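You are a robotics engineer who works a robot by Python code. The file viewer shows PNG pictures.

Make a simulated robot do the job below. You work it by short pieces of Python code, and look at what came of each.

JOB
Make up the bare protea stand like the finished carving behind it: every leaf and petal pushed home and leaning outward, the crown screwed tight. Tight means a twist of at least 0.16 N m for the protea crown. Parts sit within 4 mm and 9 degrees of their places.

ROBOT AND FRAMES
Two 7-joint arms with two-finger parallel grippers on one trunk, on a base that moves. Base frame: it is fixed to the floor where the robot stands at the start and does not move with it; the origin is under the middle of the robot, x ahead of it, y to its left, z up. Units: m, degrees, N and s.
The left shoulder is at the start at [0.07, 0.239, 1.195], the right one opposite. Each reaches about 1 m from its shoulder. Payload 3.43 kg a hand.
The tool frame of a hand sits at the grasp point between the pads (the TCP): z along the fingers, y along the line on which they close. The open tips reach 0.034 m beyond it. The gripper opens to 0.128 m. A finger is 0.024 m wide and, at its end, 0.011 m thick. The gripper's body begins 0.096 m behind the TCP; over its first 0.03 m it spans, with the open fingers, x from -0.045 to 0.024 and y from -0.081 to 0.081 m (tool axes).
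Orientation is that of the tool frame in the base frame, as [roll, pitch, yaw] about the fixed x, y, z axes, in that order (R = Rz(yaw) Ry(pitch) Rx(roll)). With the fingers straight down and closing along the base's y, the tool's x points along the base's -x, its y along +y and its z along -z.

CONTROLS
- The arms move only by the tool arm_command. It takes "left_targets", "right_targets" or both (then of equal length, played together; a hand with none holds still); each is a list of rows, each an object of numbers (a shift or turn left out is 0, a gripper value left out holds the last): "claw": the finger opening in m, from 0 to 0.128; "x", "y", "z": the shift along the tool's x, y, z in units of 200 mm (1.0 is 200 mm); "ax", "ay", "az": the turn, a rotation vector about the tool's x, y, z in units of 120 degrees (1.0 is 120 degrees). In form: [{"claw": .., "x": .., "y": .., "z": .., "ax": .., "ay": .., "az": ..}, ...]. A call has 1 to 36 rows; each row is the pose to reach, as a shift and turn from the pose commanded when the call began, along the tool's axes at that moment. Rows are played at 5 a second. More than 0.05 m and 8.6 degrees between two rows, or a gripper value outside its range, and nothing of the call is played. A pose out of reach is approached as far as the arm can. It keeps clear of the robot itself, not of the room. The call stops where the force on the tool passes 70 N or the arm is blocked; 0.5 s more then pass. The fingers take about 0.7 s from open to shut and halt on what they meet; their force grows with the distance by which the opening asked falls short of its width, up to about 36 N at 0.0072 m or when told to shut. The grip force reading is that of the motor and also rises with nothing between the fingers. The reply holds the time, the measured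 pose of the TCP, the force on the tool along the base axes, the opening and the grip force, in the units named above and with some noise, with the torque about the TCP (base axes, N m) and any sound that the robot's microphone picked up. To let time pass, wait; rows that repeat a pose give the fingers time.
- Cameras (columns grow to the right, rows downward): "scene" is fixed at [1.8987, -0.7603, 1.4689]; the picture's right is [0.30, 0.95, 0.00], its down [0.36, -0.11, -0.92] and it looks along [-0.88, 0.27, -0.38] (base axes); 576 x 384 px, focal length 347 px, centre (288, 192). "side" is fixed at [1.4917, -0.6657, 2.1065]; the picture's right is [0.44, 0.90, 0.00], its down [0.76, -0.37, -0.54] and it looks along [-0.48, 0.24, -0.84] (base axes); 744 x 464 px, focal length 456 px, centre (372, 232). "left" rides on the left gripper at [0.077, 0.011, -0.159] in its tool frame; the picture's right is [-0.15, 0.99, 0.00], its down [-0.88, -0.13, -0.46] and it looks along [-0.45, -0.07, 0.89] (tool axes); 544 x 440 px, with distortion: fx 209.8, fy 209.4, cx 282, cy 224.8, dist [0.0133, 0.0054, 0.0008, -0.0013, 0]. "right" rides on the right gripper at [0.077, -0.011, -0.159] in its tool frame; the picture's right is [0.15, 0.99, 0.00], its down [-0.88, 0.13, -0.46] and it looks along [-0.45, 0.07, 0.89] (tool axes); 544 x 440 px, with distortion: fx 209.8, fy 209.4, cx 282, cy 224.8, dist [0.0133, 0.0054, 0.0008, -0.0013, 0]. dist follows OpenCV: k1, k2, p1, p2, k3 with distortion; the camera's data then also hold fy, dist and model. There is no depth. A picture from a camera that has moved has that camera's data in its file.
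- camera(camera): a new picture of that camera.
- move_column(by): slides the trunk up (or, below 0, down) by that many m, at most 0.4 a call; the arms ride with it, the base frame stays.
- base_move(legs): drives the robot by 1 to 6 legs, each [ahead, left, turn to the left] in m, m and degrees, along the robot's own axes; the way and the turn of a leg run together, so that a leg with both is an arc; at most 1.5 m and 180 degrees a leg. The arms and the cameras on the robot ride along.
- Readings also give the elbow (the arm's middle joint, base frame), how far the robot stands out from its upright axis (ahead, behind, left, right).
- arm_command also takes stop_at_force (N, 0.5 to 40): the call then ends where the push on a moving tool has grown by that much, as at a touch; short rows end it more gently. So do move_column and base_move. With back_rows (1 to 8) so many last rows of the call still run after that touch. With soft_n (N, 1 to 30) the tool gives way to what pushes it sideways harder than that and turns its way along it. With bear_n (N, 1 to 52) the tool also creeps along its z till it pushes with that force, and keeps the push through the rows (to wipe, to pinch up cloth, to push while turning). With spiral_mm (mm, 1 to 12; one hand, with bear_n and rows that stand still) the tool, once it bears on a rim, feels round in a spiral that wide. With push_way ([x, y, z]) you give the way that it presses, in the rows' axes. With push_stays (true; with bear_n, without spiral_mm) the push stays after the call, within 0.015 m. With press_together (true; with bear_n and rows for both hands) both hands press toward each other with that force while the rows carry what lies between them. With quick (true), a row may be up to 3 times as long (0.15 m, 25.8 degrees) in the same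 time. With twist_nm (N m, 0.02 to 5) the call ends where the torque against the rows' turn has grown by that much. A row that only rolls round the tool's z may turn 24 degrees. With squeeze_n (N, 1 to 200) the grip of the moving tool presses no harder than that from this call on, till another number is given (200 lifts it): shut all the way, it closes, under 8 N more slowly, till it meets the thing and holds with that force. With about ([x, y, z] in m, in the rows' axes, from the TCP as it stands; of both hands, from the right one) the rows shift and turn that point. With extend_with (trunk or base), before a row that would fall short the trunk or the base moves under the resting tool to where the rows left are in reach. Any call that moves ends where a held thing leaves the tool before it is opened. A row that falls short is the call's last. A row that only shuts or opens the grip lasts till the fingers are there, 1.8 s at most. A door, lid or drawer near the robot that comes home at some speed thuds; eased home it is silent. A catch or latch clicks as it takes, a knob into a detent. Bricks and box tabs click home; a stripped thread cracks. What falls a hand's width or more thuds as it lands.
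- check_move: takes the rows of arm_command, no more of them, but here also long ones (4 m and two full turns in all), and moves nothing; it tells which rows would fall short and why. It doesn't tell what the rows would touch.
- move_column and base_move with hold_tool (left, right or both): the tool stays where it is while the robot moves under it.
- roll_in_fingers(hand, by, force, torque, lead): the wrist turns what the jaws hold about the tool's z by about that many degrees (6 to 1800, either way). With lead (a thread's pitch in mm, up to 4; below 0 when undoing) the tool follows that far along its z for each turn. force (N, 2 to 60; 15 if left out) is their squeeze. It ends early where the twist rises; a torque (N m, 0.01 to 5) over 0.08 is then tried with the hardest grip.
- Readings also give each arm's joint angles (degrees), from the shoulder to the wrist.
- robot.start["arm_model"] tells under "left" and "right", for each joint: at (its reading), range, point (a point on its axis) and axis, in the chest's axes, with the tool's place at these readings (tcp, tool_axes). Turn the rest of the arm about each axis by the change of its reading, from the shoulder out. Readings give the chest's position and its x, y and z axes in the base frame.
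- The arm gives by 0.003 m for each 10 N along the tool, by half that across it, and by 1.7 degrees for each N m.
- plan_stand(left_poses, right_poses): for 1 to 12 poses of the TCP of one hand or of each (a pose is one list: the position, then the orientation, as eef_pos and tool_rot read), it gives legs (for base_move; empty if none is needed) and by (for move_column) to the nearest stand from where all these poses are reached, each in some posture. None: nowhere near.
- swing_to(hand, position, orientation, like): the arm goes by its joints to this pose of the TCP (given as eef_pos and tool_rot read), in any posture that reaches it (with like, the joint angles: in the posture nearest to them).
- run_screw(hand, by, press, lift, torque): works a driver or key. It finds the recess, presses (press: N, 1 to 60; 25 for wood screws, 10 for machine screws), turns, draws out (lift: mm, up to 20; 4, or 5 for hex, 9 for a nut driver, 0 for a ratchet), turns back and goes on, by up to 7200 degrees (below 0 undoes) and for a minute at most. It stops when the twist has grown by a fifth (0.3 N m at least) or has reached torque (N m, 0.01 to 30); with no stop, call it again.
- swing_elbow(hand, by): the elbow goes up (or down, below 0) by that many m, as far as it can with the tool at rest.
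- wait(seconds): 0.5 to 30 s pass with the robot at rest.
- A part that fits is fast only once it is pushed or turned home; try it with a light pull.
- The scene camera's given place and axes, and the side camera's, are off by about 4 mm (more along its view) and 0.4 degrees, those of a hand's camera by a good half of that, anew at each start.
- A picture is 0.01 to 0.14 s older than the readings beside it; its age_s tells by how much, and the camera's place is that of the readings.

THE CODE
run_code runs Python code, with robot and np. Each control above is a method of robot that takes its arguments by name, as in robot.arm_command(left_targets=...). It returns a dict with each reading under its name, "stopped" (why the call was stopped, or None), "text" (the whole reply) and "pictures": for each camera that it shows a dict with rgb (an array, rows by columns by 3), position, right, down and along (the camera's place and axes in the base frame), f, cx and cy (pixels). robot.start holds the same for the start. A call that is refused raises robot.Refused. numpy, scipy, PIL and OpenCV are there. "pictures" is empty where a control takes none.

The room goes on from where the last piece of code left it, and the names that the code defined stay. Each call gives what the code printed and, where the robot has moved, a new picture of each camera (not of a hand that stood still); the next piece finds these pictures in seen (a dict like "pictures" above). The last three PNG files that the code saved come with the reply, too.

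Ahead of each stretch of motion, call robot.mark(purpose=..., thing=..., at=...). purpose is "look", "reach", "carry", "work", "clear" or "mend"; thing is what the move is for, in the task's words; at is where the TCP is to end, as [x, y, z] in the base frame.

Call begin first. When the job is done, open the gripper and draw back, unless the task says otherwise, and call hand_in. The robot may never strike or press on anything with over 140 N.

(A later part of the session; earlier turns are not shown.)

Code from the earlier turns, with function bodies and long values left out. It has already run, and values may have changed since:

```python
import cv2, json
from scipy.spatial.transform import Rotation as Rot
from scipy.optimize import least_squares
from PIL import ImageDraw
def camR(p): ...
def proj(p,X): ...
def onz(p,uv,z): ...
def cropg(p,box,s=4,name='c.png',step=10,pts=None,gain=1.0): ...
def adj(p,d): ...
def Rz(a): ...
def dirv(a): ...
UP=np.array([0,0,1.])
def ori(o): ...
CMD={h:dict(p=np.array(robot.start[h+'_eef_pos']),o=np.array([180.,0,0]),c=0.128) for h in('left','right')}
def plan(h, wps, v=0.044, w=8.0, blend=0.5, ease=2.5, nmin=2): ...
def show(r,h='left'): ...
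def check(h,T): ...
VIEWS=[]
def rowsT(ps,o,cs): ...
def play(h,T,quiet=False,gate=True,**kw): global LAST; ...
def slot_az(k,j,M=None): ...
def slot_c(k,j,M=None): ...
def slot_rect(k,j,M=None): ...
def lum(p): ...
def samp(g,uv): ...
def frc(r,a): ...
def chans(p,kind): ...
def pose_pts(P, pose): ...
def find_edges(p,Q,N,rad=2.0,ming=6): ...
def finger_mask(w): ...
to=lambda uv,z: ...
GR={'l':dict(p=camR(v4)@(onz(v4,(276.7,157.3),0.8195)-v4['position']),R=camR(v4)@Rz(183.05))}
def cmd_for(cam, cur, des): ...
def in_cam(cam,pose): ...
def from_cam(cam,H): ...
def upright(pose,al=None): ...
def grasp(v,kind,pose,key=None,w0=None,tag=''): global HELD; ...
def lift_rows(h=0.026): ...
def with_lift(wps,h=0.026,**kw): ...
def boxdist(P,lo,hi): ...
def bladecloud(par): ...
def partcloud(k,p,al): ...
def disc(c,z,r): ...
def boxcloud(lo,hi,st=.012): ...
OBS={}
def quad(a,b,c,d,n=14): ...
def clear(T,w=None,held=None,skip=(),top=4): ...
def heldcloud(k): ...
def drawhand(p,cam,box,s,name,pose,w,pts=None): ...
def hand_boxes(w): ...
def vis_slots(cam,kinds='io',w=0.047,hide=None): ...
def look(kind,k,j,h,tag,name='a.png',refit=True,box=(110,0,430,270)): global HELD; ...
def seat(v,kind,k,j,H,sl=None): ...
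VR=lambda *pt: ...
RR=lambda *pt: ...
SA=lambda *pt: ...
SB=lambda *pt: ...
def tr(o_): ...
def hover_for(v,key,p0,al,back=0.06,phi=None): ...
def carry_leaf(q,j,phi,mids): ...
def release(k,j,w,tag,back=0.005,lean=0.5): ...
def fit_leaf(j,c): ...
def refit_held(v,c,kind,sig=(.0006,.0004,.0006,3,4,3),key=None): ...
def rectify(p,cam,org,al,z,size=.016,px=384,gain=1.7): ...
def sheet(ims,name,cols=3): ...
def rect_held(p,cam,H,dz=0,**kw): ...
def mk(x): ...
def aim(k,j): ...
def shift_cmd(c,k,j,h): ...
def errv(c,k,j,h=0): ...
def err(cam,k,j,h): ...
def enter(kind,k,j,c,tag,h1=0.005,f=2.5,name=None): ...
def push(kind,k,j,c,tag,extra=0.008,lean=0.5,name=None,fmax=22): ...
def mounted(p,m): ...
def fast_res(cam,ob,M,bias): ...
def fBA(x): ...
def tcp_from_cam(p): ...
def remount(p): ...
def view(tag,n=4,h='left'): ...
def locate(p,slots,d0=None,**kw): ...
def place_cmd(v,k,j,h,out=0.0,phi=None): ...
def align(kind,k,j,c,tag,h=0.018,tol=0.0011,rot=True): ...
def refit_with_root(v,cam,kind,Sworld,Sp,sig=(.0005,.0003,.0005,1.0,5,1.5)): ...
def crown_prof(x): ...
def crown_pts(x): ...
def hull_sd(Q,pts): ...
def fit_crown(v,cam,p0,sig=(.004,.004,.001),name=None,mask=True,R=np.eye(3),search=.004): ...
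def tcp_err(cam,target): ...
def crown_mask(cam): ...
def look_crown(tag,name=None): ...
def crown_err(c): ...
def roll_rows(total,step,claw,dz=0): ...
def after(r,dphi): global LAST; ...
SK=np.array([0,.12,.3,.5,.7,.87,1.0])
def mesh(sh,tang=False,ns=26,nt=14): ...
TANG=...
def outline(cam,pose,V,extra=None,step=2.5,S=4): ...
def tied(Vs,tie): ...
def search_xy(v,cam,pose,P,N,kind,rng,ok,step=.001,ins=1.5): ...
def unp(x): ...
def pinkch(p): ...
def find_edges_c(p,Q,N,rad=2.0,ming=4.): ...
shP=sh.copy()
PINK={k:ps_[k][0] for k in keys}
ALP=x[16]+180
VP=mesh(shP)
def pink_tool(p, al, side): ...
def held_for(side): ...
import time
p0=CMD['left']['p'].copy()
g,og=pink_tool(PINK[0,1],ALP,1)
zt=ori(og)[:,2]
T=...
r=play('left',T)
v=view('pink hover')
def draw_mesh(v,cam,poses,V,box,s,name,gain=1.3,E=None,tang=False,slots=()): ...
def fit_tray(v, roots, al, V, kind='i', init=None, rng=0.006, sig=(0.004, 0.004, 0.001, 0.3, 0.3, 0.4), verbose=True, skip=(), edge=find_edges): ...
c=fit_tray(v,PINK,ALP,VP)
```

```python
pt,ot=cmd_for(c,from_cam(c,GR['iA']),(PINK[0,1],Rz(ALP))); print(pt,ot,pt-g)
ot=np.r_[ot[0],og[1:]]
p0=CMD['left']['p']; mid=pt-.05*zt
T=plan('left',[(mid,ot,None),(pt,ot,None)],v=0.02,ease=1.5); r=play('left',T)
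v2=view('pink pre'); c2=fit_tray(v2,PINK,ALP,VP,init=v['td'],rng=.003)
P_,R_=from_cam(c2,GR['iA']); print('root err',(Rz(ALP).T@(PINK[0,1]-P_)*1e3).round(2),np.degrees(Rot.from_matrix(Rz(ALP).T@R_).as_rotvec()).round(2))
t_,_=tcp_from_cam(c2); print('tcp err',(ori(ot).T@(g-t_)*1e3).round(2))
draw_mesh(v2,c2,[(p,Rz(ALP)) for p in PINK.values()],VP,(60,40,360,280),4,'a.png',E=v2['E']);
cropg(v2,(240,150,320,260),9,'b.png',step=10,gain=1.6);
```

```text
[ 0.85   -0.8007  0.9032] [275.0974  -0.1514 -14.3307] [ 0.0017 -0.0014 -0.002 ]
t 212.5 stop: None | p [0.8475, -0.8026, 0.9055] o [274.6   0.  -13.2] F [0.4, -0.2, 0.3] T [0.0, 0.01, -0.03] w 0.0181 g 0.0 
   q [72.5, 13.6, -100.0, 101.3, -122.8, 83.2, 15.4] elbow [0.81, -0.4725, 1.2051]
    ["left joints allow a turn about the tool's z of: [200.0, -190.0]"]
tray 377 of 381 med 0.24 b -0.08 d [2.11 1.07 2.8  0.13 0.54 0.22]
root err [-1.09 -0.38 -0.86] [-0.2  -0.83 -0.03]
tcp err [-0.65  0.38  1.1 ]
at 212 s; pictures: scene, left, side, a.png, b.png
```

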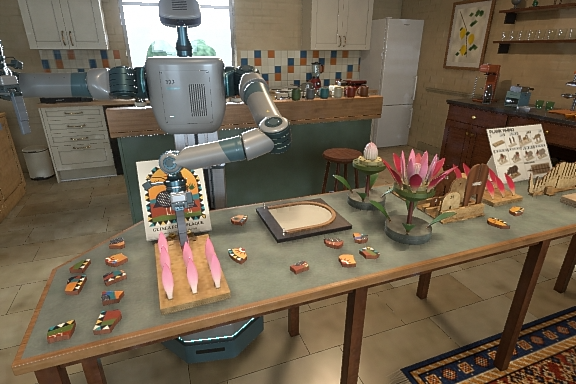

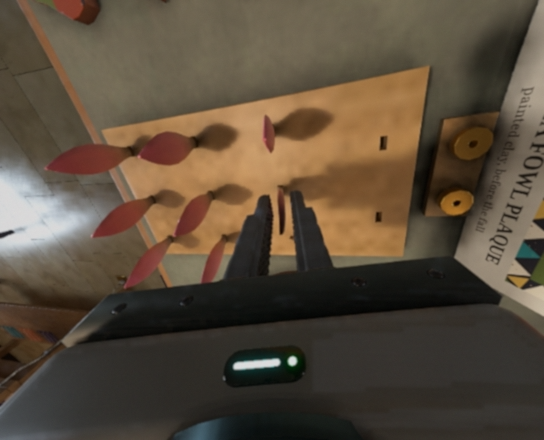

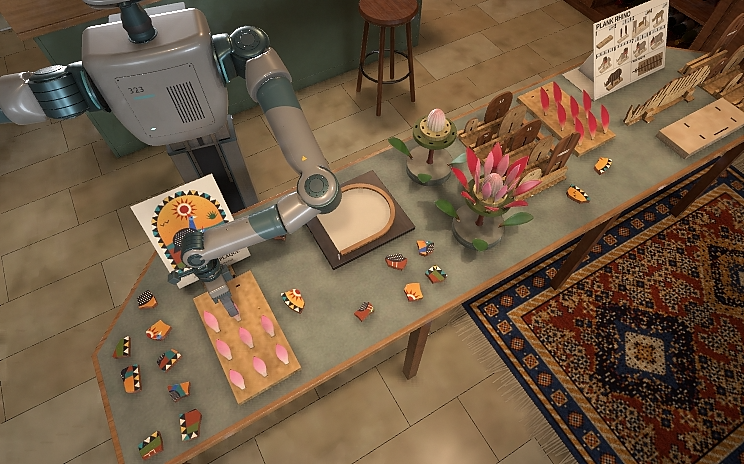

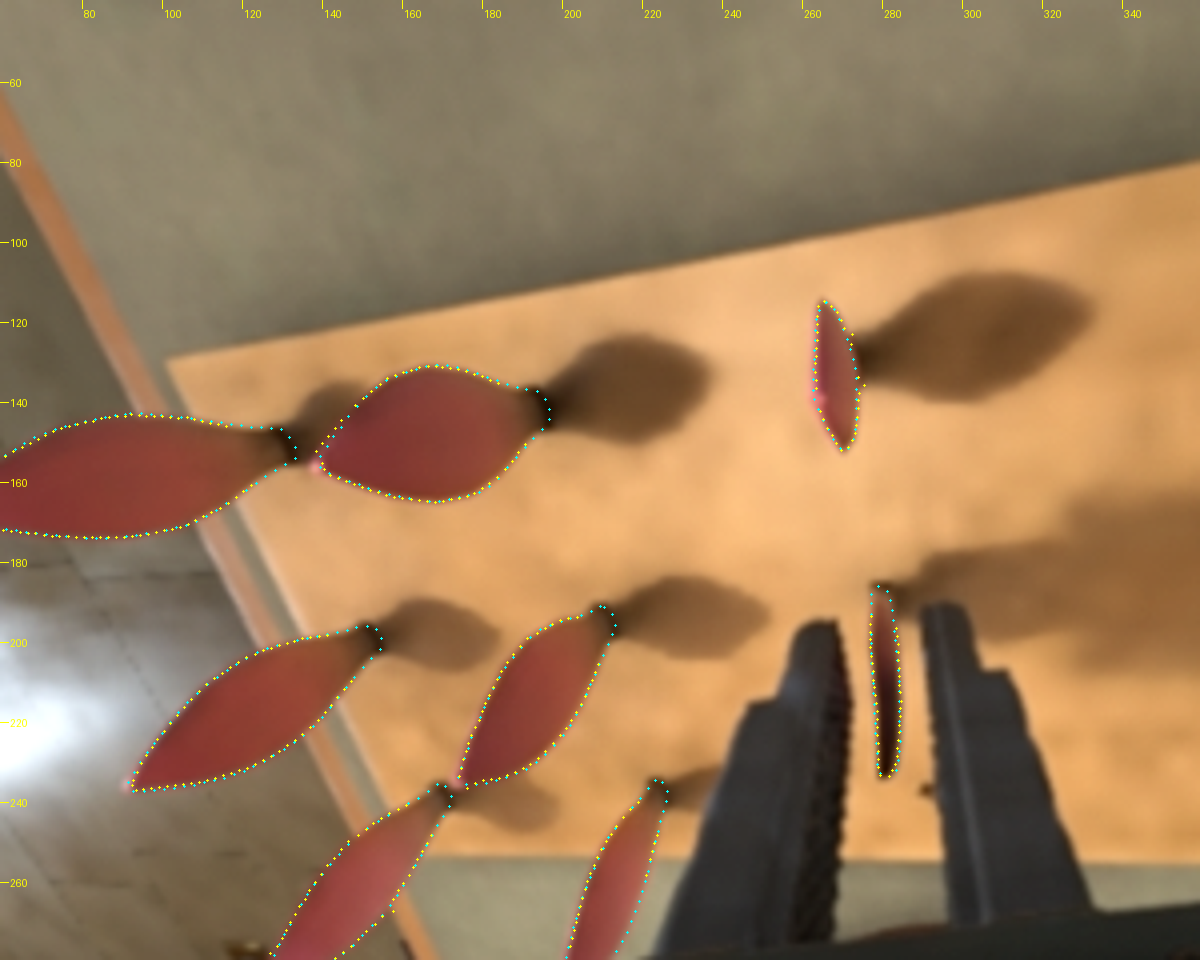

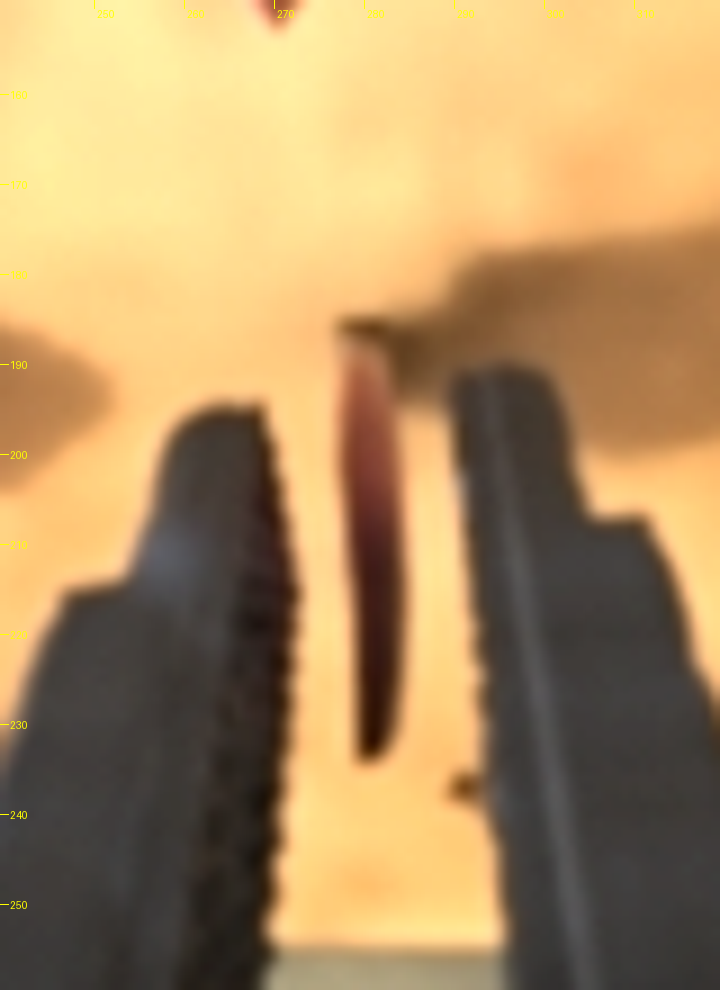

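```python
Rt=ori(CMD['left']['o']); pt=CMD['left']['p']+Rt@np.array([-.0005,.0011,.0005]); ot=CMD['left']['o']+[.2,0,-.7]
r=play('left',rowsT([pt]*3,ot,[.014,0,0]),gate=False); frc(r,ALP)
v3=view('pink shut'); c3=fit_tray(v3,PINK,ALP,VP,init=v2['td'],rng=.002)
P_,R_=from_cam(c3,GR['iA']); print('root err',(Rz(ALP).T@(PINK[0,1]-P_)*1e3).round(2),np.degrees(Rot.from_matrix(Rz(ALP).T@R_).as_rotvec()).round(2))
cropg(v3,(240,150,320,260),9,'b.png',step=10,gain=1.6);
```

```text
t 213.3 stop: None | p [0.8455, -0.8016, 0.905] o [275.24  -0.3  -13.7 ] F [1.6, -0.4, 1.3] T [0.0, 0.02, -0.01] w 0.0048 g 35.9 
   q [72.3, 13.6, -100.1, 101.8, -123.5, 83.4, 16.3] elbow [0.8073, -0.4717, 1.2026]
    ["left joints allow a turn about the tool's z of: [210.0, -190.0]"]
F(rad,tan,up) [-1.6  0.5  1.3] T [-0.   -0.02 -0.01]
tray 354 of 356 med 0.22 b -0.09 d [2.52 1.31 1.68 0.13 0.6  0.31]
root err [-1.76 -0.2  -0.62] [ 0.03 -0.41  0.39]
at 213 s; pictures: scene, left, side, b.png
```

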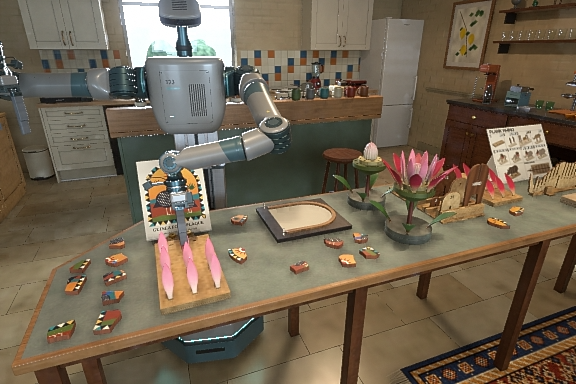

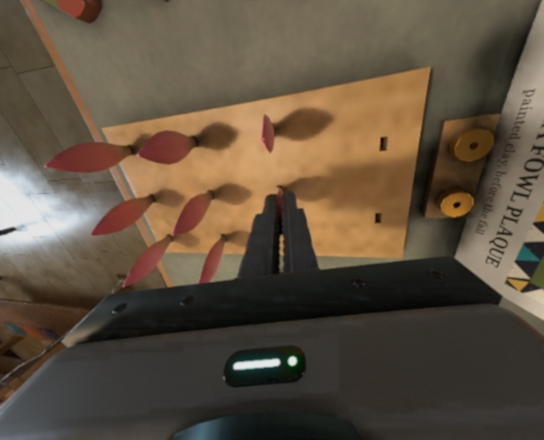

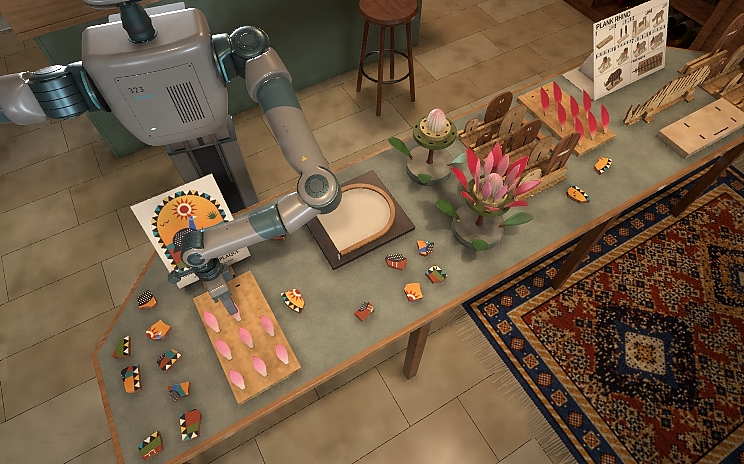

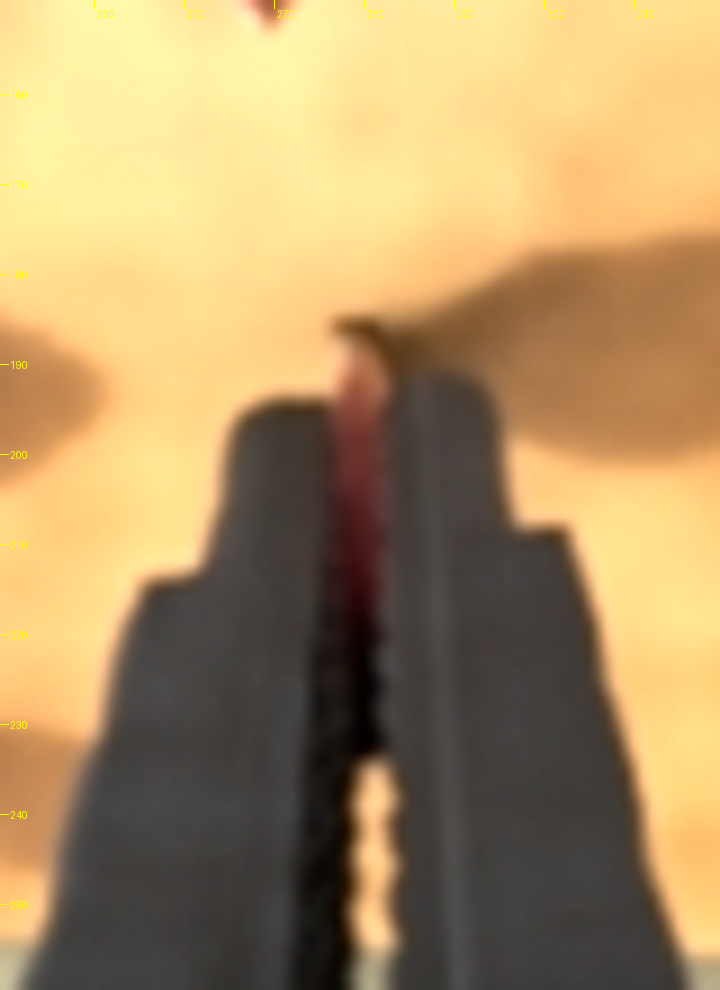

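```python
HELD=in_cam(c3,(PINK[0,1],Rz(ALP))); H_tray=dict(HELD)
pt,ot=pink_tool(slot_c('i',3),slot_az('i',3),1)
robot.mark(purpose='carry',thing='pink petal',at=list(pt))
p0=CMD['left']['p']; r=play('left',rowsT([p0+d*UP for d in (.003,.009,.017,.03,.05,.075,.10)],CMD['left']['o'],[0]*7))
del OBS['pink(0, 1)']
v4=view('pink lifted',8); c4=fit_tray(v4,PINK,ALP,VP,init=v3['td'],rng=.003,skip=[(0,1)])
cropg(v4,(250,150,310,220),14,'b.png',step=10,gain=1.2);
draw_mesh(v4,v4,[from_cam(v4,HELD)],VP,(250,150,310,220),14,'a.png',tang=True,gain=1.2);
```

```text
t 215.2 stop: None | p [0.8447, -0.7981, 1.0029] o [275.19   0.1  -13.9 ] F [0.0, 0.0, -0.9] T [-0.01, -0.02, -0.06] w 0.0048 g 36.3 
   q [79.8, 14.7, -94.4, 108.3, -115.0, 90.7, 17.6] elbow [0.8238, -0.4659, 1.2608]
    ["left joints allow a turn about the tool's z of: [200.0, -170.0]"]
tray 180 of 186 med 0.18 b -0.23 d [ 0.26 -0.37  2.49  0.61  0.23  0.13]
at 215 s; pictures: scene, left, side, b.png, a.png
```

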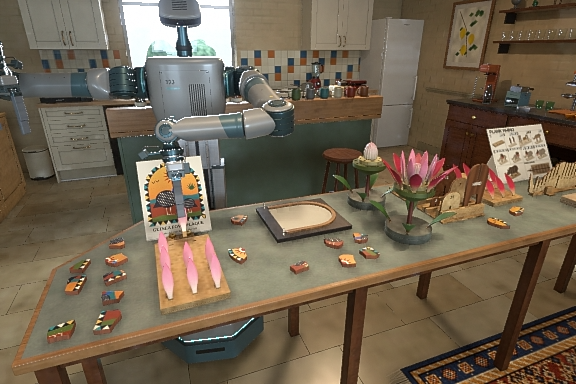

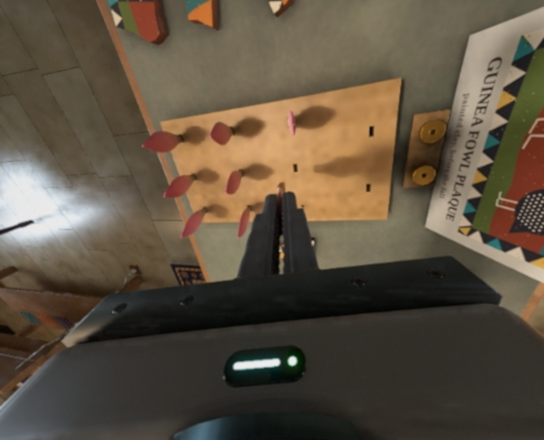

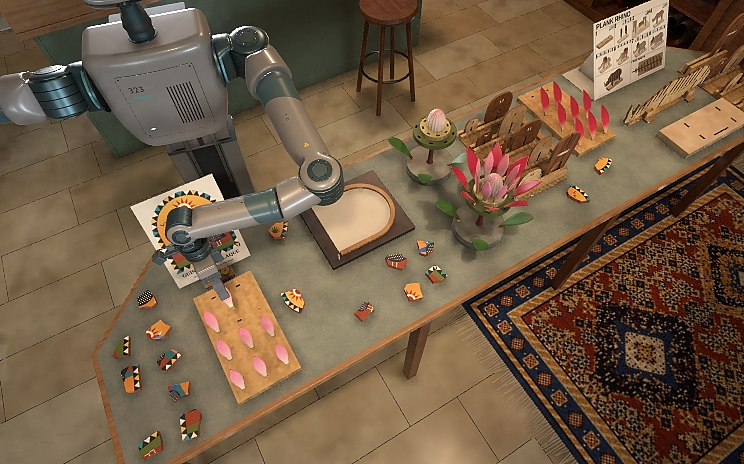

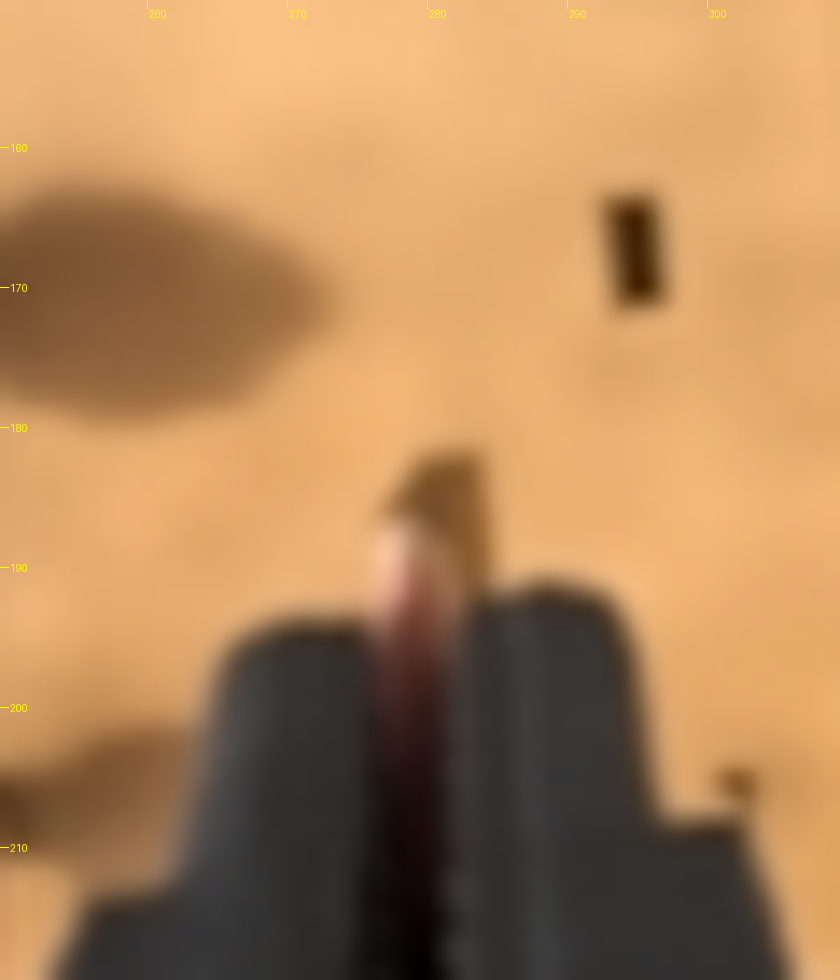

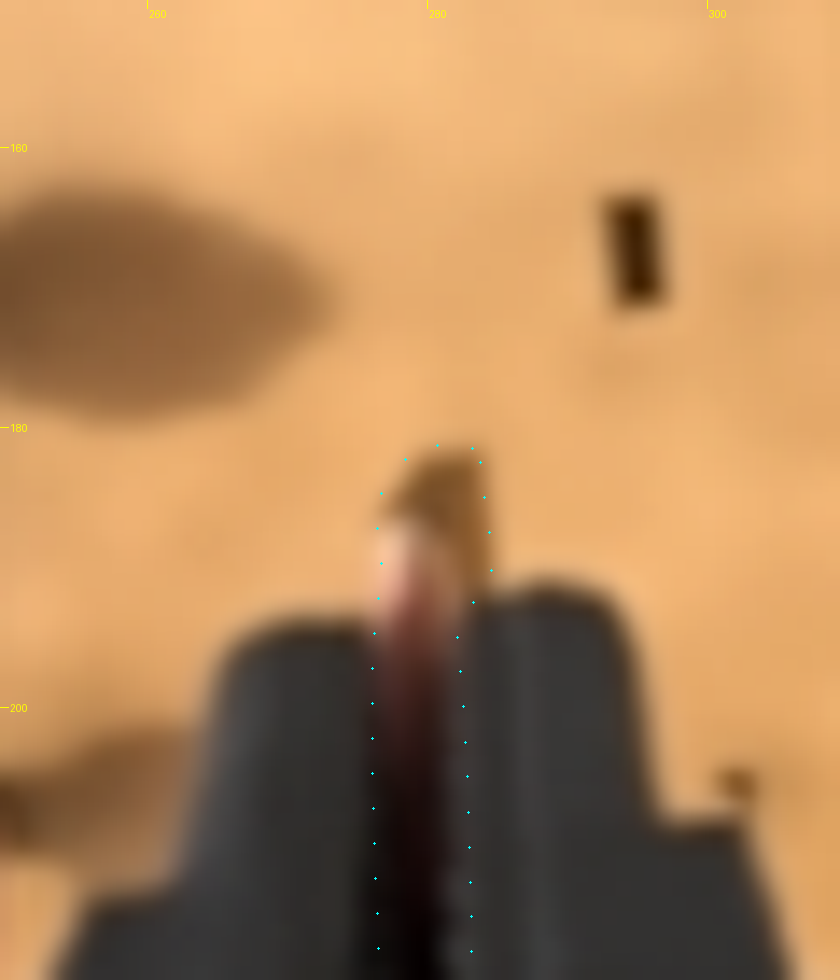

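```python
def rect_at(p,al,w=.0125,t=.0065):
    u=dirv(al)*t/2; s=dirv(al+90)*w/2; return np.array([p+u+s,p-u+s,p-u-s,p+u-s])
def blob(v,uv,rad=7):
    a=lum(v); u0,v0=np.round(uv).astype(int); W=a[v0-rad:v0+rad+1,u0-rad:u0+rad+1]; bg=np.median(np.r_[W[0],W[-1],W[:,0],W[:,-1]]); lo=W.min()
    w=np.clip((bg-W)/(bg-lo),0,1); w=np.clip((w-.25)/.5,0,1); Y,X=np.mgrid[-rad:rad+1,-rad:rad+1]
    return np.array([u0+(w*X).sum()/w.sum(),v0+(w*Y).sum()/w.sum()]),w.sum()
print(proj(c4,rect_at(PINK[0,1],ALP)).round(2),proj(c4,PINK[0,1]),blob(v4,[295,167.5]))
for nm,vv,uvs in (('v',v,[(355.5,135.5),(355,194)]),('v2',v2,[(383,143),(378.5,217)]),('v3',v3,[(383,144),(378,218)]),('v4',v4,[(371.5,131),(368.5,187)])):
    for uv in uvs:
        b_,ar=blob(vv,uv,9); print(nm,b_.round(2),ar.round(1),onz(vv['tcam'],b_,.8217))
print([tr([(v['tcam'],blob(v,a_,9)[0]),(v2['tcam'],blob(v2,b_,9)[0]),(v4['tcam'],blob(v4,c_,9)[0])]) for a_,b_,c_ in zip([(355.5,135.5),(355,194)],[(383,143),(378.5,217)],[(371.5,131),(368.5,187)])])
print([(i,vv['tag']) for i,vv in enumerate(VIEWS)])
```

```text
[[295.5  163.13]
 [291.53 163.51]
 [292.45 171.27]
 [296.36 170.94]] [[293.959 167.246]] (array([294.9047, 167.4498]), np.float64(24.88236505974454))
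v [355.32 135.48] 38.0 [ 0.762  -0.8473  0.8217]
v [354.9  193.98] 27.4 [ 0.7546 -0.7667  0.8217]
v2 [382.74 142.74] 73.3 [ 0.7616 -0.8472  0.8217]
v2 [378.17 216.54] 52.5 [ 0.754  -0.7664  0.8217]
v3 [382.76 143.47] 72.0 [ 0.7613 -0.8473  0.8217]
v3 [377.74 217.58] 50.8 [ 0.7537 -0.7663  0.8217]
v4 [370.94 130.9 ] 36.1 [ 0.7606 -0.847   0.8217]
v4 [368.2  186.69] 27.9 [ 0.7534 -0.7675  0.8217]
[(array([ 0.7615, -0.8473,  0.823 ]), 0.6), (array([ 0.7548, -0.7688,  0.8267]), 0.5)]
[(0, 'L1 way'), (1, 'L1 hover'), (2, 'L1 pre'), (3, 'L1 shut'), (4, 'L1 up'), (5, 'L1 at stand'), (6, 'L1 at stand'), (7, 'L1 over'), (8, 'L1 in'), (9, 'L1 push'), (10, 'L1 push2'), (11, 'L1 push3'), (12, 'L1 push4'), (13, 'L1 unload'), (14, 'L1 push5'), (15, 'L1 free'), (16, 'L2 hover'), (17, 'L2 shut'), (18, 'L2 over'), (19, 'L2'), (20, 'L2'), (21, 'L2'), (22, 'L2 push2'), (23, 'L2 free'), (24, 'top'), (25, 'R far'), (26, 'RA hover'), (27, 'RA shut'), (28, 'leaf over'), (29, 'leaf'), (30, 'leaf'), (31, 'leaf'), (32, 'mend'), (33, 'mend over'), (34, 'mend over'), (35, 'mend in'), (36, 'leaf'), (37, 'leaf free'), (38, 'at l3'), (39, 'RB hover'), (40, 'RB shut'), (41, 'leaf over'), (42, 'leaf'), (43, 'leaf'), (44, 'leaf'), (45, 'leaf'), (46, 'leaf mend'), (47, 'leaf mend'), (48, 'leaf'), (49, 'leaf'), (50, 'leaf'), (51, 'leaf'), (52, 'leaf'), (53, 'leaf'), (54, 'leaf'), (55, 'leaf free'), (56, 'crown hover'), (57, 'crown pre'), (58, 'crown shut'), (59, 'crown over'), (60, 'crown over'), (61, 'crown'), (62, 'crown'), (63, 'crown'), (64, 'crown free'), (65, 'crown free'), (66, 'crown free'), (67, 'pink hover'), (68, 'pink pre'), (69, 'pink shut'), (70, 'pink lifted')]
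at 215 s; pictures: none, as the robot has not moved
```

```python
from scipy.sparse import lil_matrix
def rect_edges(vv,cam,R4,n=(3,5)):
    # edge points of a dark rectangular slot mouth: returns (corner weights, pixel, normal)
    out=[]; Qc=proj(cam,R4); m=Qc.mean(0)
    for i in range(4):
        a_,b_=i,(i+1)%4; L=np.linalg.norm(Qc[a_]-Qc[b_]); ts=np.linspace(0,1,max(1,int(L/1.5))+2)[1:-1]; ts=ts[(ts*L>1.2)&((1-ts)*L>1.2)]
        if not len(ts): ts=np.array([.5])
        d=(Qc[b_]-Qc[a_])/L; N=np.array([d[1],-d[0]]); N*=np.sign(N@((Qc[a_]+Qc[b_])/2-m))
        for t in ts:
            q=Qc[a_]*(1-t)+Qc[b_]*t; ds=np.arange(-2.5,2.51,.25); pr=samp(lum(vv),q+ds[:,None]*N); g_=pr[4:]-pr[:-4]; dd=ds[2:-2]; k=np.argmax(g_)
            if k<1 or k>len(g_)-2 or g_[k]<.1*pr.max(): continue
            w=np.clip(g_-.6*g_[k],0,None)*(np.abs(dd-dd[k])<1.4); W=np.zeros(4); W[a_]=1-t; W[b_]=t; out.append((W,q+N*(w@dd/w.sum()),N))
    return out
VS=[VIEWS[i] for i in (25,26,27,39,40,67,68,69,70)]
for vv in VS[:5]:
    try:
        fit_tray(vv,PINK,ALP,VP,rng=.005,sig=(.004,.004,.002,.3,.3,.4))
    except Exception as e: print(vv['tag'],e)
sheet([draw_mesh(vv,vv['tcam'],[(p,Rz(ALP)) for p in PINK.values()],VP,(0,0,544,300),1.3,'x.png',E=vv['E']) for vv in VS[:5]],'a.png',2)
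```

```text
tray 120 of 127 med 0.16 b -0.24 d [-0.25  0.69  3.02 -0.04  0.07  0.12]
tray 78 of 80 med 0.2 b -0.18 d [-0.17  1.48  1.37 -0.42 -0.09  0.32]
tray 44 of 44 med 0.17 b -0.03 d [-0.56 -1.12  0.27  0.12 -0.17  0.61]
tray 88 of 89 med 0.18 b -0.08 d [ 1.53  0.    2.34  0.04  0.66 -0.17]
tray 66 of 66 med 0.17 b -0.08 d [ 0.08  1.41 -0.47 -0.09 -0.05 -0.02]
at 215 s; pictures: x.png, a.png
```

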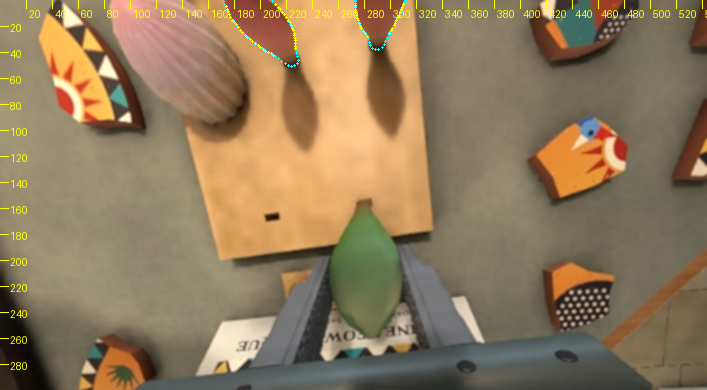

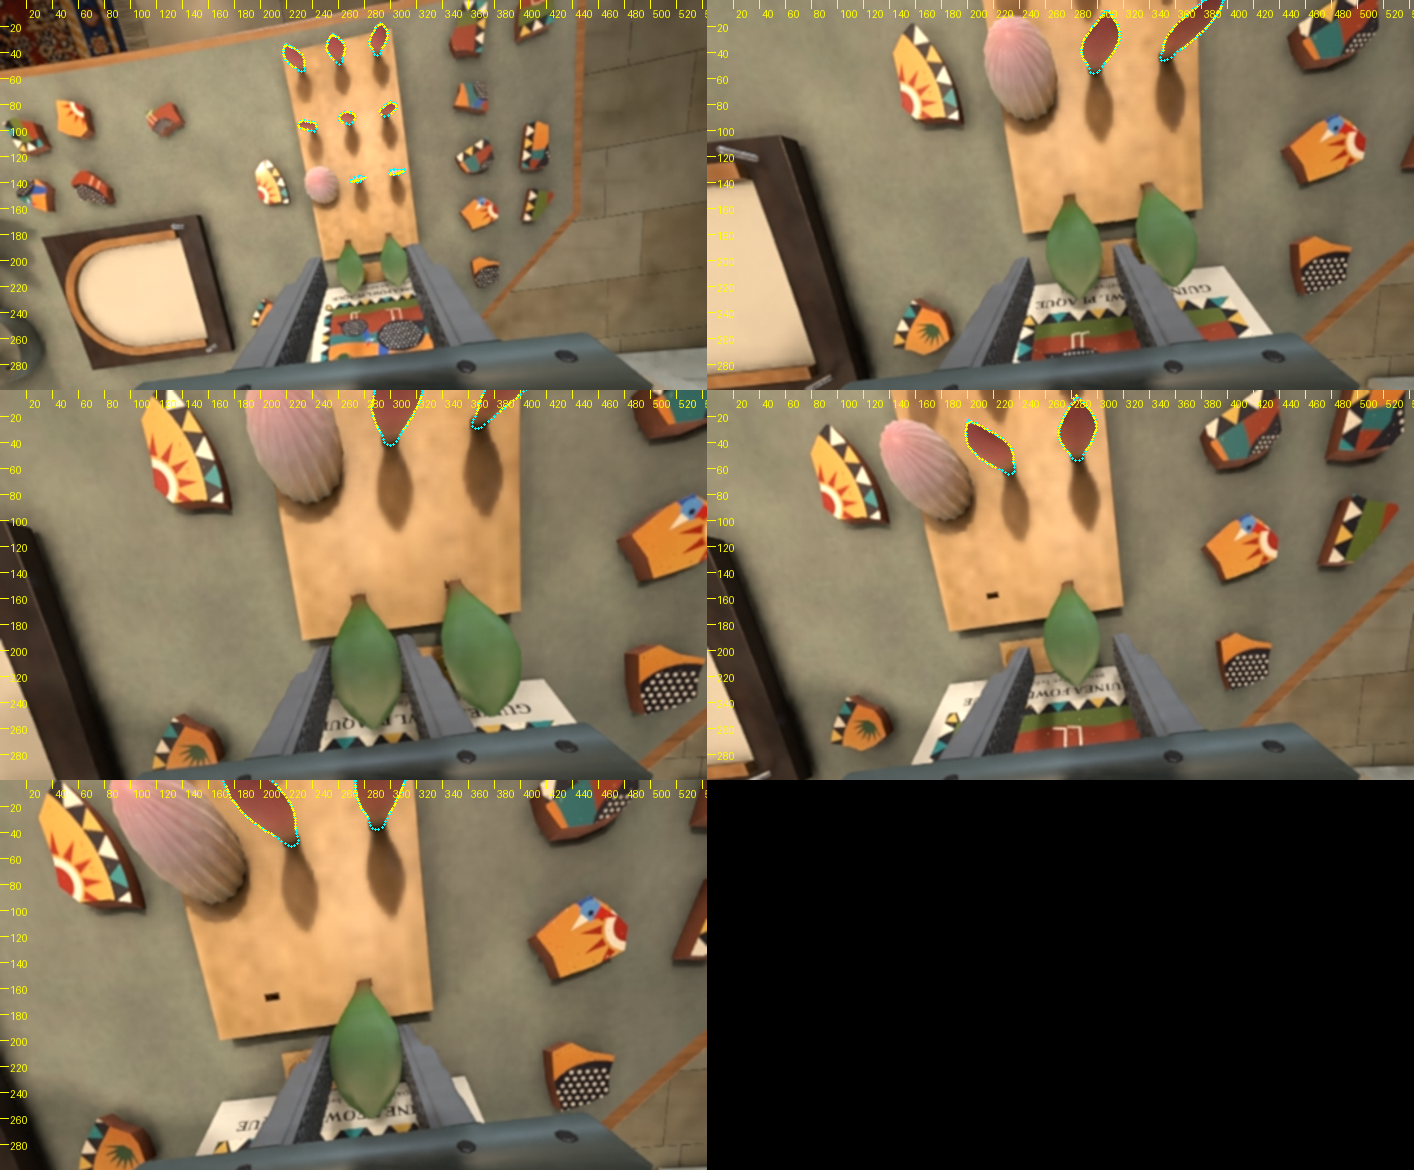

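```python
def petal_obs(vv,cam,roots,al,V,keys,zmin=.010,rad=2.,step=2.):
    fm=finger_mask(vv['w']); L_=[]; masks={}
    for k in keys:
        pose=(roots[k],Rz(al))
        if ((pose_pts(V.reshape(-1,3),pose)-cam['position'])@camR(cam)[2]).min()<.03: continue
        tie=outline(cam,pose,V,step=step)
        if tie is None: continue
        L=tied([V],tie); Q=proj(cam,pose_pts(L,pose)); ok=(samp(fm.astype(float),Q)<.3)&(L[:,2]>zmin)&(Q[:,0]>3)&(Q[:,0]<540)&(Q[:,1]>3)&(Q[:,1]<430)
        m=np.zeros((440,544),np.uint8); cv2.fillPoly(m,[Q.round().astype(np.int32)],1); masks[k]=cv2.dilate(m,np.ones((5,5),np.uint8)); L_.append((k,tie,Q,ok))
    out=[]
    for k,tie,Q,ok in L_:
        for k2,m in masks.items():
            if k2!=k: ok=ok&(samp(m.astype(float),Q)<.3)
        e=find_edges(vv,Q,tie[2],rad); ok=ok&~np.isnan(e)
        if ok.sum(): out.append((k,(tie[0][ok],tie[1][ok]),Q[ok]+e[ok,None]*tie[2][ok],tie[2][ok]))
    return out
def gridP(G): return {k:G[:3]-k[0]*G[4]*dirv(G[3])-k[1]*G[5]*dirv(G[3]+90) for k in [(0,0),(0,1),(1,0),(1,1),(1,2),(2,0),(2,1),(2,2)]}
G0=np.r_[PINK[0,0],ALP,.0948,.0662]; print(max(np.abs(gridP(G0)[k]-PINK[k]).max() for k in PINK))
cs=np.array([onz(v2['tcam'],uv,.8217) for uv in [(101,129),(430,66.5),(404.5,255.5)]]); Lc=(cs-G0[:3])@Rz(ALP); print(Lc)
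print((np.array([onz(v['tcam'],uv,.8217) for uv in [(136,126),(385,79),(376,226.5),(180,230.5)]])-G0[:3])@Rz(ALP))
print((np.array([[.7612,-.8472,.8217],[.754,-.7666,.8217]])-G0[:3])@Rz(ALP))
```

```text
6.041235351328389e-05
[[-0.2182  0.0292 -0.    ]
 [ 0.1433  0.0288 -0.    ]
 [ 0.1451 -0.1621 -0.    ]]
[[-0.218   0.0294 -0.    ]
 [ 0.1428  0.0298 -0.    ]
 [ 0.1435 -0.1628 -0.    ]
 [-0.2186 -0.1605 -0.    ]]
[[ 0.1123 -0.0261 -0.    ]
 [ 0.1124 -0.107  -0.    ]]
at 215 s; pictures: none, as the robot has not moved
```

```python
BV=[VIEWS[i] for i in (25,26,27,39,40,67,68,69,70)]
keysets=[list(PINK)]*8+[[k for k in PINK if k!=(0,1)]]; keysets[7]=keysets[8]
slotsets=[[],[],[],['b'],['b'],['a','b'],['a','b'],['a','b'],['a','b',(0,1)]]
X0=np.r_[G0,shP,.1123,-.0261,.1124,-.107,-.218,.1432,-.162,.029,-.1,0.,0.]
def unpack(X): return X[:6],X[6:19],X[19:23],X[23:27],X[27:30]
def tslot(X,s):
    G,sh,ls,te,b=unpack(X)
    p=G[:3]+Rz(G[3])@np.r_[ls[:2] if s=='a' else ls[2:],0] if s in('a','b') else gridP(G)[s]
    return rect_at(p,G[3])
def tcorn(X):
    G,sh,ls,te,b=unpack(X); return G[:3]+np.array([[te[0],te[2],0],[te[1],te[2],0],[te[1],te[3],0],[te[0],te[3],0]])@Rz(G[3]).T
def tray_edges(vv,cam,X,roots,V):
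    C4=tcorn(X); m=finger_mask(vv['w']).copy()
    for k,p in roots.items():
        W=pose_pts(V.reshape(-1,3),(p,Rz(X[3])))
        if ((W-cam['position'])@camR(cam)[2]).min()>.03: cv2.fillConvexPoly(m,cv2.convexHull(proj(cam,W).round().astype(np.int32)),1)
    m=cv2.dilate(m,np.ones((7,7),np.uint8)); out=[]; g_=lum(vv)
    for i in range(4):
        ts=np.linspace(.04,.96,24); W=np.zeros((24,4)); W[:,i]=1-ts; W[:,(i+1)%4]=ts; P=W@C4
        ok=(P-cam['position'])@camR(cam)[2]>.05; Q=proj(cam,P); Q2=proj(cam,P+1e-3*(C4[(i+1)%4]-C4[i])); d=Q2-Q; d/=np.linalg.norm(d,axis=1)[:,None]; N=np.c_[d[:,1],-d[:,0]]
        N*=np.sign(((Q-proj(cam,P+.02*(C4.mean(0)-P)))*N).sum(1))[:,None]
        ok&=(samp(m.astype(float),Q)<.3)&(Q[:,0]>5)&(Q[:,0]<538)&(Q[:,1]>5)&(Q[:,1]<300)
        # only edges whose side face is turned away from the camera
        nrm=np.cross(C4[(i+1)%4]-C4[i],UP); nrm*=np.sign(nrm@(C4[i]-C4.mean(0)))
        if nrm@(cam['position']-C4[i])>0: continue
        e=find_edges(vv,Q,N,2.); ok&=~np.isnan(e)
        out+=[(W[n],Q[n]+e[n]*N[n],N[n]) for n in np.where(ok)[0]]
    return out
def BA(X,D,iters=3):
    for it in range(iters):
        G,sh,ls,te,b=unpack(X); V=mesh(sh); roots=gridP(G); OB=[]
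        for n,vv in enumerate(BV):
            cam=adj(vv,D[n]); so=[]
            for s in slotsets[n]: so+=[(s,)+o_ for o_ in rect_edges(vv,cam,tslot(X,s))]
            OB.append((petal_obs(vv,cam,roots,G[3],V,keysets[n],zmin=.012),so,tray_edges(vv,cam,X,roots,V) if n>=5 or n==0 else []))
        def res(x,split=False):
            X=x[:30]; G,sh,ls,te,b=unpack(X); V=mesh(sh); roots=gridP(G); R=Rz(G[3]); out=[[],[],[],[]]; C4=tcorn(X)
            for n,vv in enumerate(BV):
                d=x[30+6*n:36+6*n]; cam=adj(vv,d)
                for k,tie,E,N in OB[n][0]: out[0].append((((proj(cam,roots[k]+tied([V],tie)@R.T)-E)*N).sum(1)+b[0])/.5)
                for s in slotsets[n]:
                    so=[o_ for o_ in OB[n][1] if o_[0]==s]
                    if so: out[1].append((((proj(cam,np.array([o_[1] for o_ in so])@tslot(X,s))-[o_[2] for o_ in so])*[o_[3] for o_ in so]).sum(1)+b[1])/.2)
                so=OB[n][2]
                if so: out[2].append((((proj(cam,np.array([o_[0] for o_ in so])@C4)-[o_[1] for o_ in so])*[o_[2] for o_ in so]).sum(1)+b[2])/.4)
                out[3].append(np.r_[d[:3]/.0012,d[3:]/np.radians(.2)])
            out[3].append(np.r_[b/.2,(sh-shP)/np.r_[3,3,.005,.001,.001,.001,[.002]*7]])
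            out=[np.concatenate(o_) for o_ in out]
            return out if split else np.concatenate(out)
        sc_=np.r_[[1e-3]*3,.3,1e-3,1e-3,1,1,[1e-3]*11,[1e-3]*8,[.2]*3,np.tile([1e-3]*3+[3e-3]*3,len(BV))]
        o_=least_squares(res,np.r_[X,np.ravel(D)],loss='soft_l1',x_scale=sc_,max_nfev=12); X=o_.x[:30]; D=o_.x[30:].reshape(-1,6)
        print([(len(e),np.median(np.abs(e)).round(2)) for e in res(o_.x,True)])
    return X,D
t0=time.time(); XB,DB=BA(X0,np.array([vv['td'] for vv in BV])); print(time.time()-t0)
for a_ in unpack(XB): print(a_)
print((DB*[1e3,1e3,1e3,57.3,57.3,57.3]).round(2))
```

```text
[(1653, np.float64(0.26)), (189, np.float64(0.69)), (323, np.float64(0.21)), (70, np.float64(0.44))]
[(1644, np.float64(0.25)), (212, np.float64(0.73)), (323, np.float64(0.21)), (70, np.float64(0.44))]
[(1629, np.float64(0.25)), (213, np.float64(0.72)), (323, np.float64(0.22)), (70, np.float64(0.45))]
31.22640299797058
[  0.8714  -0.8642   0.8308 184.817    0.0928   0.0644]
[15.781  11.377   0.1027  0.0031  0.0002  0.001   0.0067  0.0071  0.0112  0.014   0.0124  0.0074  0.0016]
[ 0.1071 -0.0253  0.107  -0.103 ]
[-0.2137  0.1362 -0.156   0.0277]
[-0.2165 -0.3978  0.3929]
[[-0.83 -0.54 -4.96 -0.16 -0.07  0.06]
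 [ 1.1  -1.57 -0.3  -0.27 -0.14  0.09]
 [ 0.6  -2.25  0.22 -0.09 -0.2   0.15]
 [ 0.68 -0.35 -0.03 -0.09  0.18 -0.08]
 [ 0.88  0.11  0.39  0.01  0.02 -0.03]
 [ 0.04  2.04  0.16  0.36  0.06 -0.04]
 [-1.02  0.68  1.85  0.31 -0.01 -0.1 ]
 [-0.32  0.91  0.48  0.32  0.03  0.  ]
 [-1.43  0.4  -0.88  0.45 -0.09 -0.08]]
at 215 s; pictures: none, as the robot has not moved
```

```python
rob=lambda e:np.sign(e)*np.sqrt(2*(np.sqrt(1+e*e)-1))
def slot_centre(vv,cam,R4):
    so=rect_edges(vv,cam,R4); 
    if len(so)<4: return None
    W=np.array([o_[0] for o_ in so]); E=np.array([o_[1] for o_ in so]); N=np.array([o_[2] for o_ in so]); e=((E-proj(cam,W@R4))*N).sum(1)
    side=np.array([[i for i in range(4) if w[i]>0 and w[(i+1)%4]>0][0] for w in W])
    if len(set(side))<4: return None
    x=np.linalg.lstsq(np.c_[N,side%2,1-side%2],e,rcond=None)[0]; return proj(cam,R4.mean(0))[0]+x[:2],x[2:]
def BA(X,D,iters=3,pw=.0010):
    for it in range(iters):
        G,sh,ls,te,b=unpack(X); V=mesh(sh); roots=gridP(G); OB=[]
        for n,vv in enumerate(BV):
            cam=adj(vv,D[n]); so=[(s,slot_centre(vv,cam,tslot(X,s))) for s in slotsets[n]]
            OB.append((petal_obs(vv,cam,roots,G[3],V,keysets[n],zmin=.012),[o_ for o_ in so if o_[1] is not None],tray_edges(vv,cam,X,roots,V) if n>=5 or n==0 else []))
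        def res(x,split=False):
            X=x[:30]; G,sh,ls,te,b=unpack(X); V=mesh(sh); roots=gridP(G); R=Rz(G[3]); out=[[],[],[],[]]; C4=tcorn(X)
            for n,vv in enumerate(BV):
                d=x[30+6*n:36+6*n]; cam=adj(vv,d)
                for k,tie,E,N in OB[n][0]: out[0].append(rob((((proj(cam,roots[k]+tied([V],tie)@R.T)-E)*N).sum(1)+b[0])/.4)*.5)
                for s,(uv,_) in OB[n][1]: out[1].append((proj(cam,tslot(X,s).mean(0))[0]-uv)/.15)
                so=OB[n][2]
                if so: out[2].append(rob((((proj(cam,np.array([o_[0] for o_ in so])@C4)-[o_[1] for o_ in so])*[o_[2] for o_ in so]).sum(1)+b[2])/.3)*.6)
                out[3].append(np.r_[d[:3]/pw,d[3:]/np.radians(.2)])
            out[3].append(np.r_[b/.1,(sh-shP)/np.r_[3,3,.005,.001,.001,.001,[.002]*7]])
            out=[np.concatenate(o_) for o_ in out]
            return out if split else np.concatenate(out)
        sc_=np.r_[[1e-3]*3,.3,1e-3,1e-3,1,1,[1e-3]*11,[1e-3]*8,[.2]*3,np.tile([1e-3]*3+[3e-3]*3,len(BV))]
        o_=least_squares(res,np.r_[X,np.ravel(D)],x_scale=sc_,max_nfev=10); X=o_.x[:30]; D=o_.x[30:].reshape(-1,6)
        print([(len(e),np.sqrt(np.mean(e*e)).round(2)) for e in res(o_.x,True)])
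    print('slot res px',(res(o_.x,True)[1]*.15).round(2)); C_=np.linalg.inv(o_.jac.T@o_.jac); print('sd',np.sqrt(np.diag(C_))[:9])
    return X,D
XB,DB=BA(X0,np.array([vv['td'] for vv in BV]))
for a_ in unpack(XB): print(a_)
print((DB*[1e3,1e3,1e3,57.3,57.3,57.3]).round(2))
```

```text
[(1653, np.float64(0.33)), (20, np.float64(0.55)), (323, np.float64(0.27)), (70, np.float64(0.58))]
[(1639, np.float64(0.33)), (22, np.float64(0.54)), (323, np.float64(0.25)), (70, np.float64(0.58))]
[(1645, np.float64(0.33)), (22, np.float64(0.53)), (323, np.float64(0.25)), (70, np.float64(0.58))]
slot res px [ 0.04  0.04  0.02  0.03  0.25 -0.01  0.05  0.   -0.07 -0.01 -0.1   0.03 -0.05  0.02 -0.11 -0.02 -0.09 -0.02  0.14  0.03  0.02  0.1 ]
sd [0.0007 0.0004 0.0013 0.078  0.0004 0.0003 0.6377 0.627  0.0007]
[  0.8742  -0.8646   0.823  184.8137   0.0952   0.066 ]
[15.7109 11.652   0.106   0.0031  0.0004  0.001   0.0064  0.007   0.0113  0.0142  0.0126  0.0076  0.0017]
[ 0.1101 -0.0259  0.11   -0.1059]
[-0.2202  0.1403 -0.1608  0.0288]
[-0.1258  0.      0.0592]
[[-0.62 -0.28  0.12 -0.09 -0.08  0.05]
 [ 0.25 -0.4  -0.08 -0.14 -0.06  0.04]
 [ 0.17 -0.62 -0.24 -0.06 -0.05  0.07]
 [-0.48 -0.79  0.23 -0.11  0.2  -0.05]
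 [ 0.08 -0.11 -0.53 -0.03  0.06  0.01]
 [ 0.38  1.39  0.54  0.33  0.04 -0.03]
 [-0.08  0.14  0.53  0.23 -0.   -0.1 ]
 [ 0.57  0.36 -0.84  0.25  0.04  0.  ]
 [-0.28  0.32  0.27  0.34 -0.04 -0.09]]
at 215 s; pictures: none, as the robot has not moved
```

```python
G_,shP,LS,TE,bb=unpack(XB); PINK=gridP(G_); ALP=G_[3]; VP=mesh(shP)
for n,vv in enumerate(BV): vv['td']=DB[n]; vv['tcam']=adj(vv,DB[n])
H_new=in_cam(v3['tcam'],(PINK[0,1],Rz(ALP)))
def hdiff(Ha,Hb): print('  dH (rad,tan,up) mm',(Hb['R'].T@(Ha['p']-Hb['p'])*1e3).round(2),'deg',np.degrees(Rot.from_matrix(Hb['R'].T@Ha['R']).as_rotvec()).round(2))
hdiff(H_new,H_tray); hdiff(H_new,GR['iA'])
def tang_lines(L=.015,t=.003,w=.006):
    B=np.array([[x,y,z] for z in(-L,0) for x,y in((t,w),(-t,w),(-t,-w),(t,-w))]); return B,[(0,1),(1,2),(2,3),(3,0),(0,4),(1,5),(2,6),(3,7)]
def draw_tang(v,H,box=(268,174,294,200),s=30,gain=1.2,cam=None,slots=(),name='x.png',L=.015):
    cam=cam or v; im=cropg(v,box,s,name,step=5,gain=gain); d=ImageDraw.Draw(im); f=lambda Q:[((u-box[0]+.5)*s,(w-box[1]+.5)*s) for u,w in Q]
    B,ed=tang_lines(L); Q=f(proj(cam,pose_pts(B,from_cam(cam,H))))
    for i,j in ed: d.line([Q[i],Q[j]],fill='cyan')
    for k,j in slots:
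        Q=f(proj(cam,slot_rect(k,j))); d.line(Q+Q[:1],fill='yellow')
    im.save(name); return im
sheet([draw_tang(v4,H_new,s=26),draw_tang(v3,H_new,s=26,gain=1.5)],'a.png',2)
```

```text
dH (rad,tan,up) mm [1.72 0.45 3.02] deg [ 0.08 -0.57  0.1 ]
  dH (rad,tan,up) mm [-0.03  0.25  2.4 ] deg [ 0.05 -0.16 -0.28]
at 215 s; pictures: x.png, a.png
```

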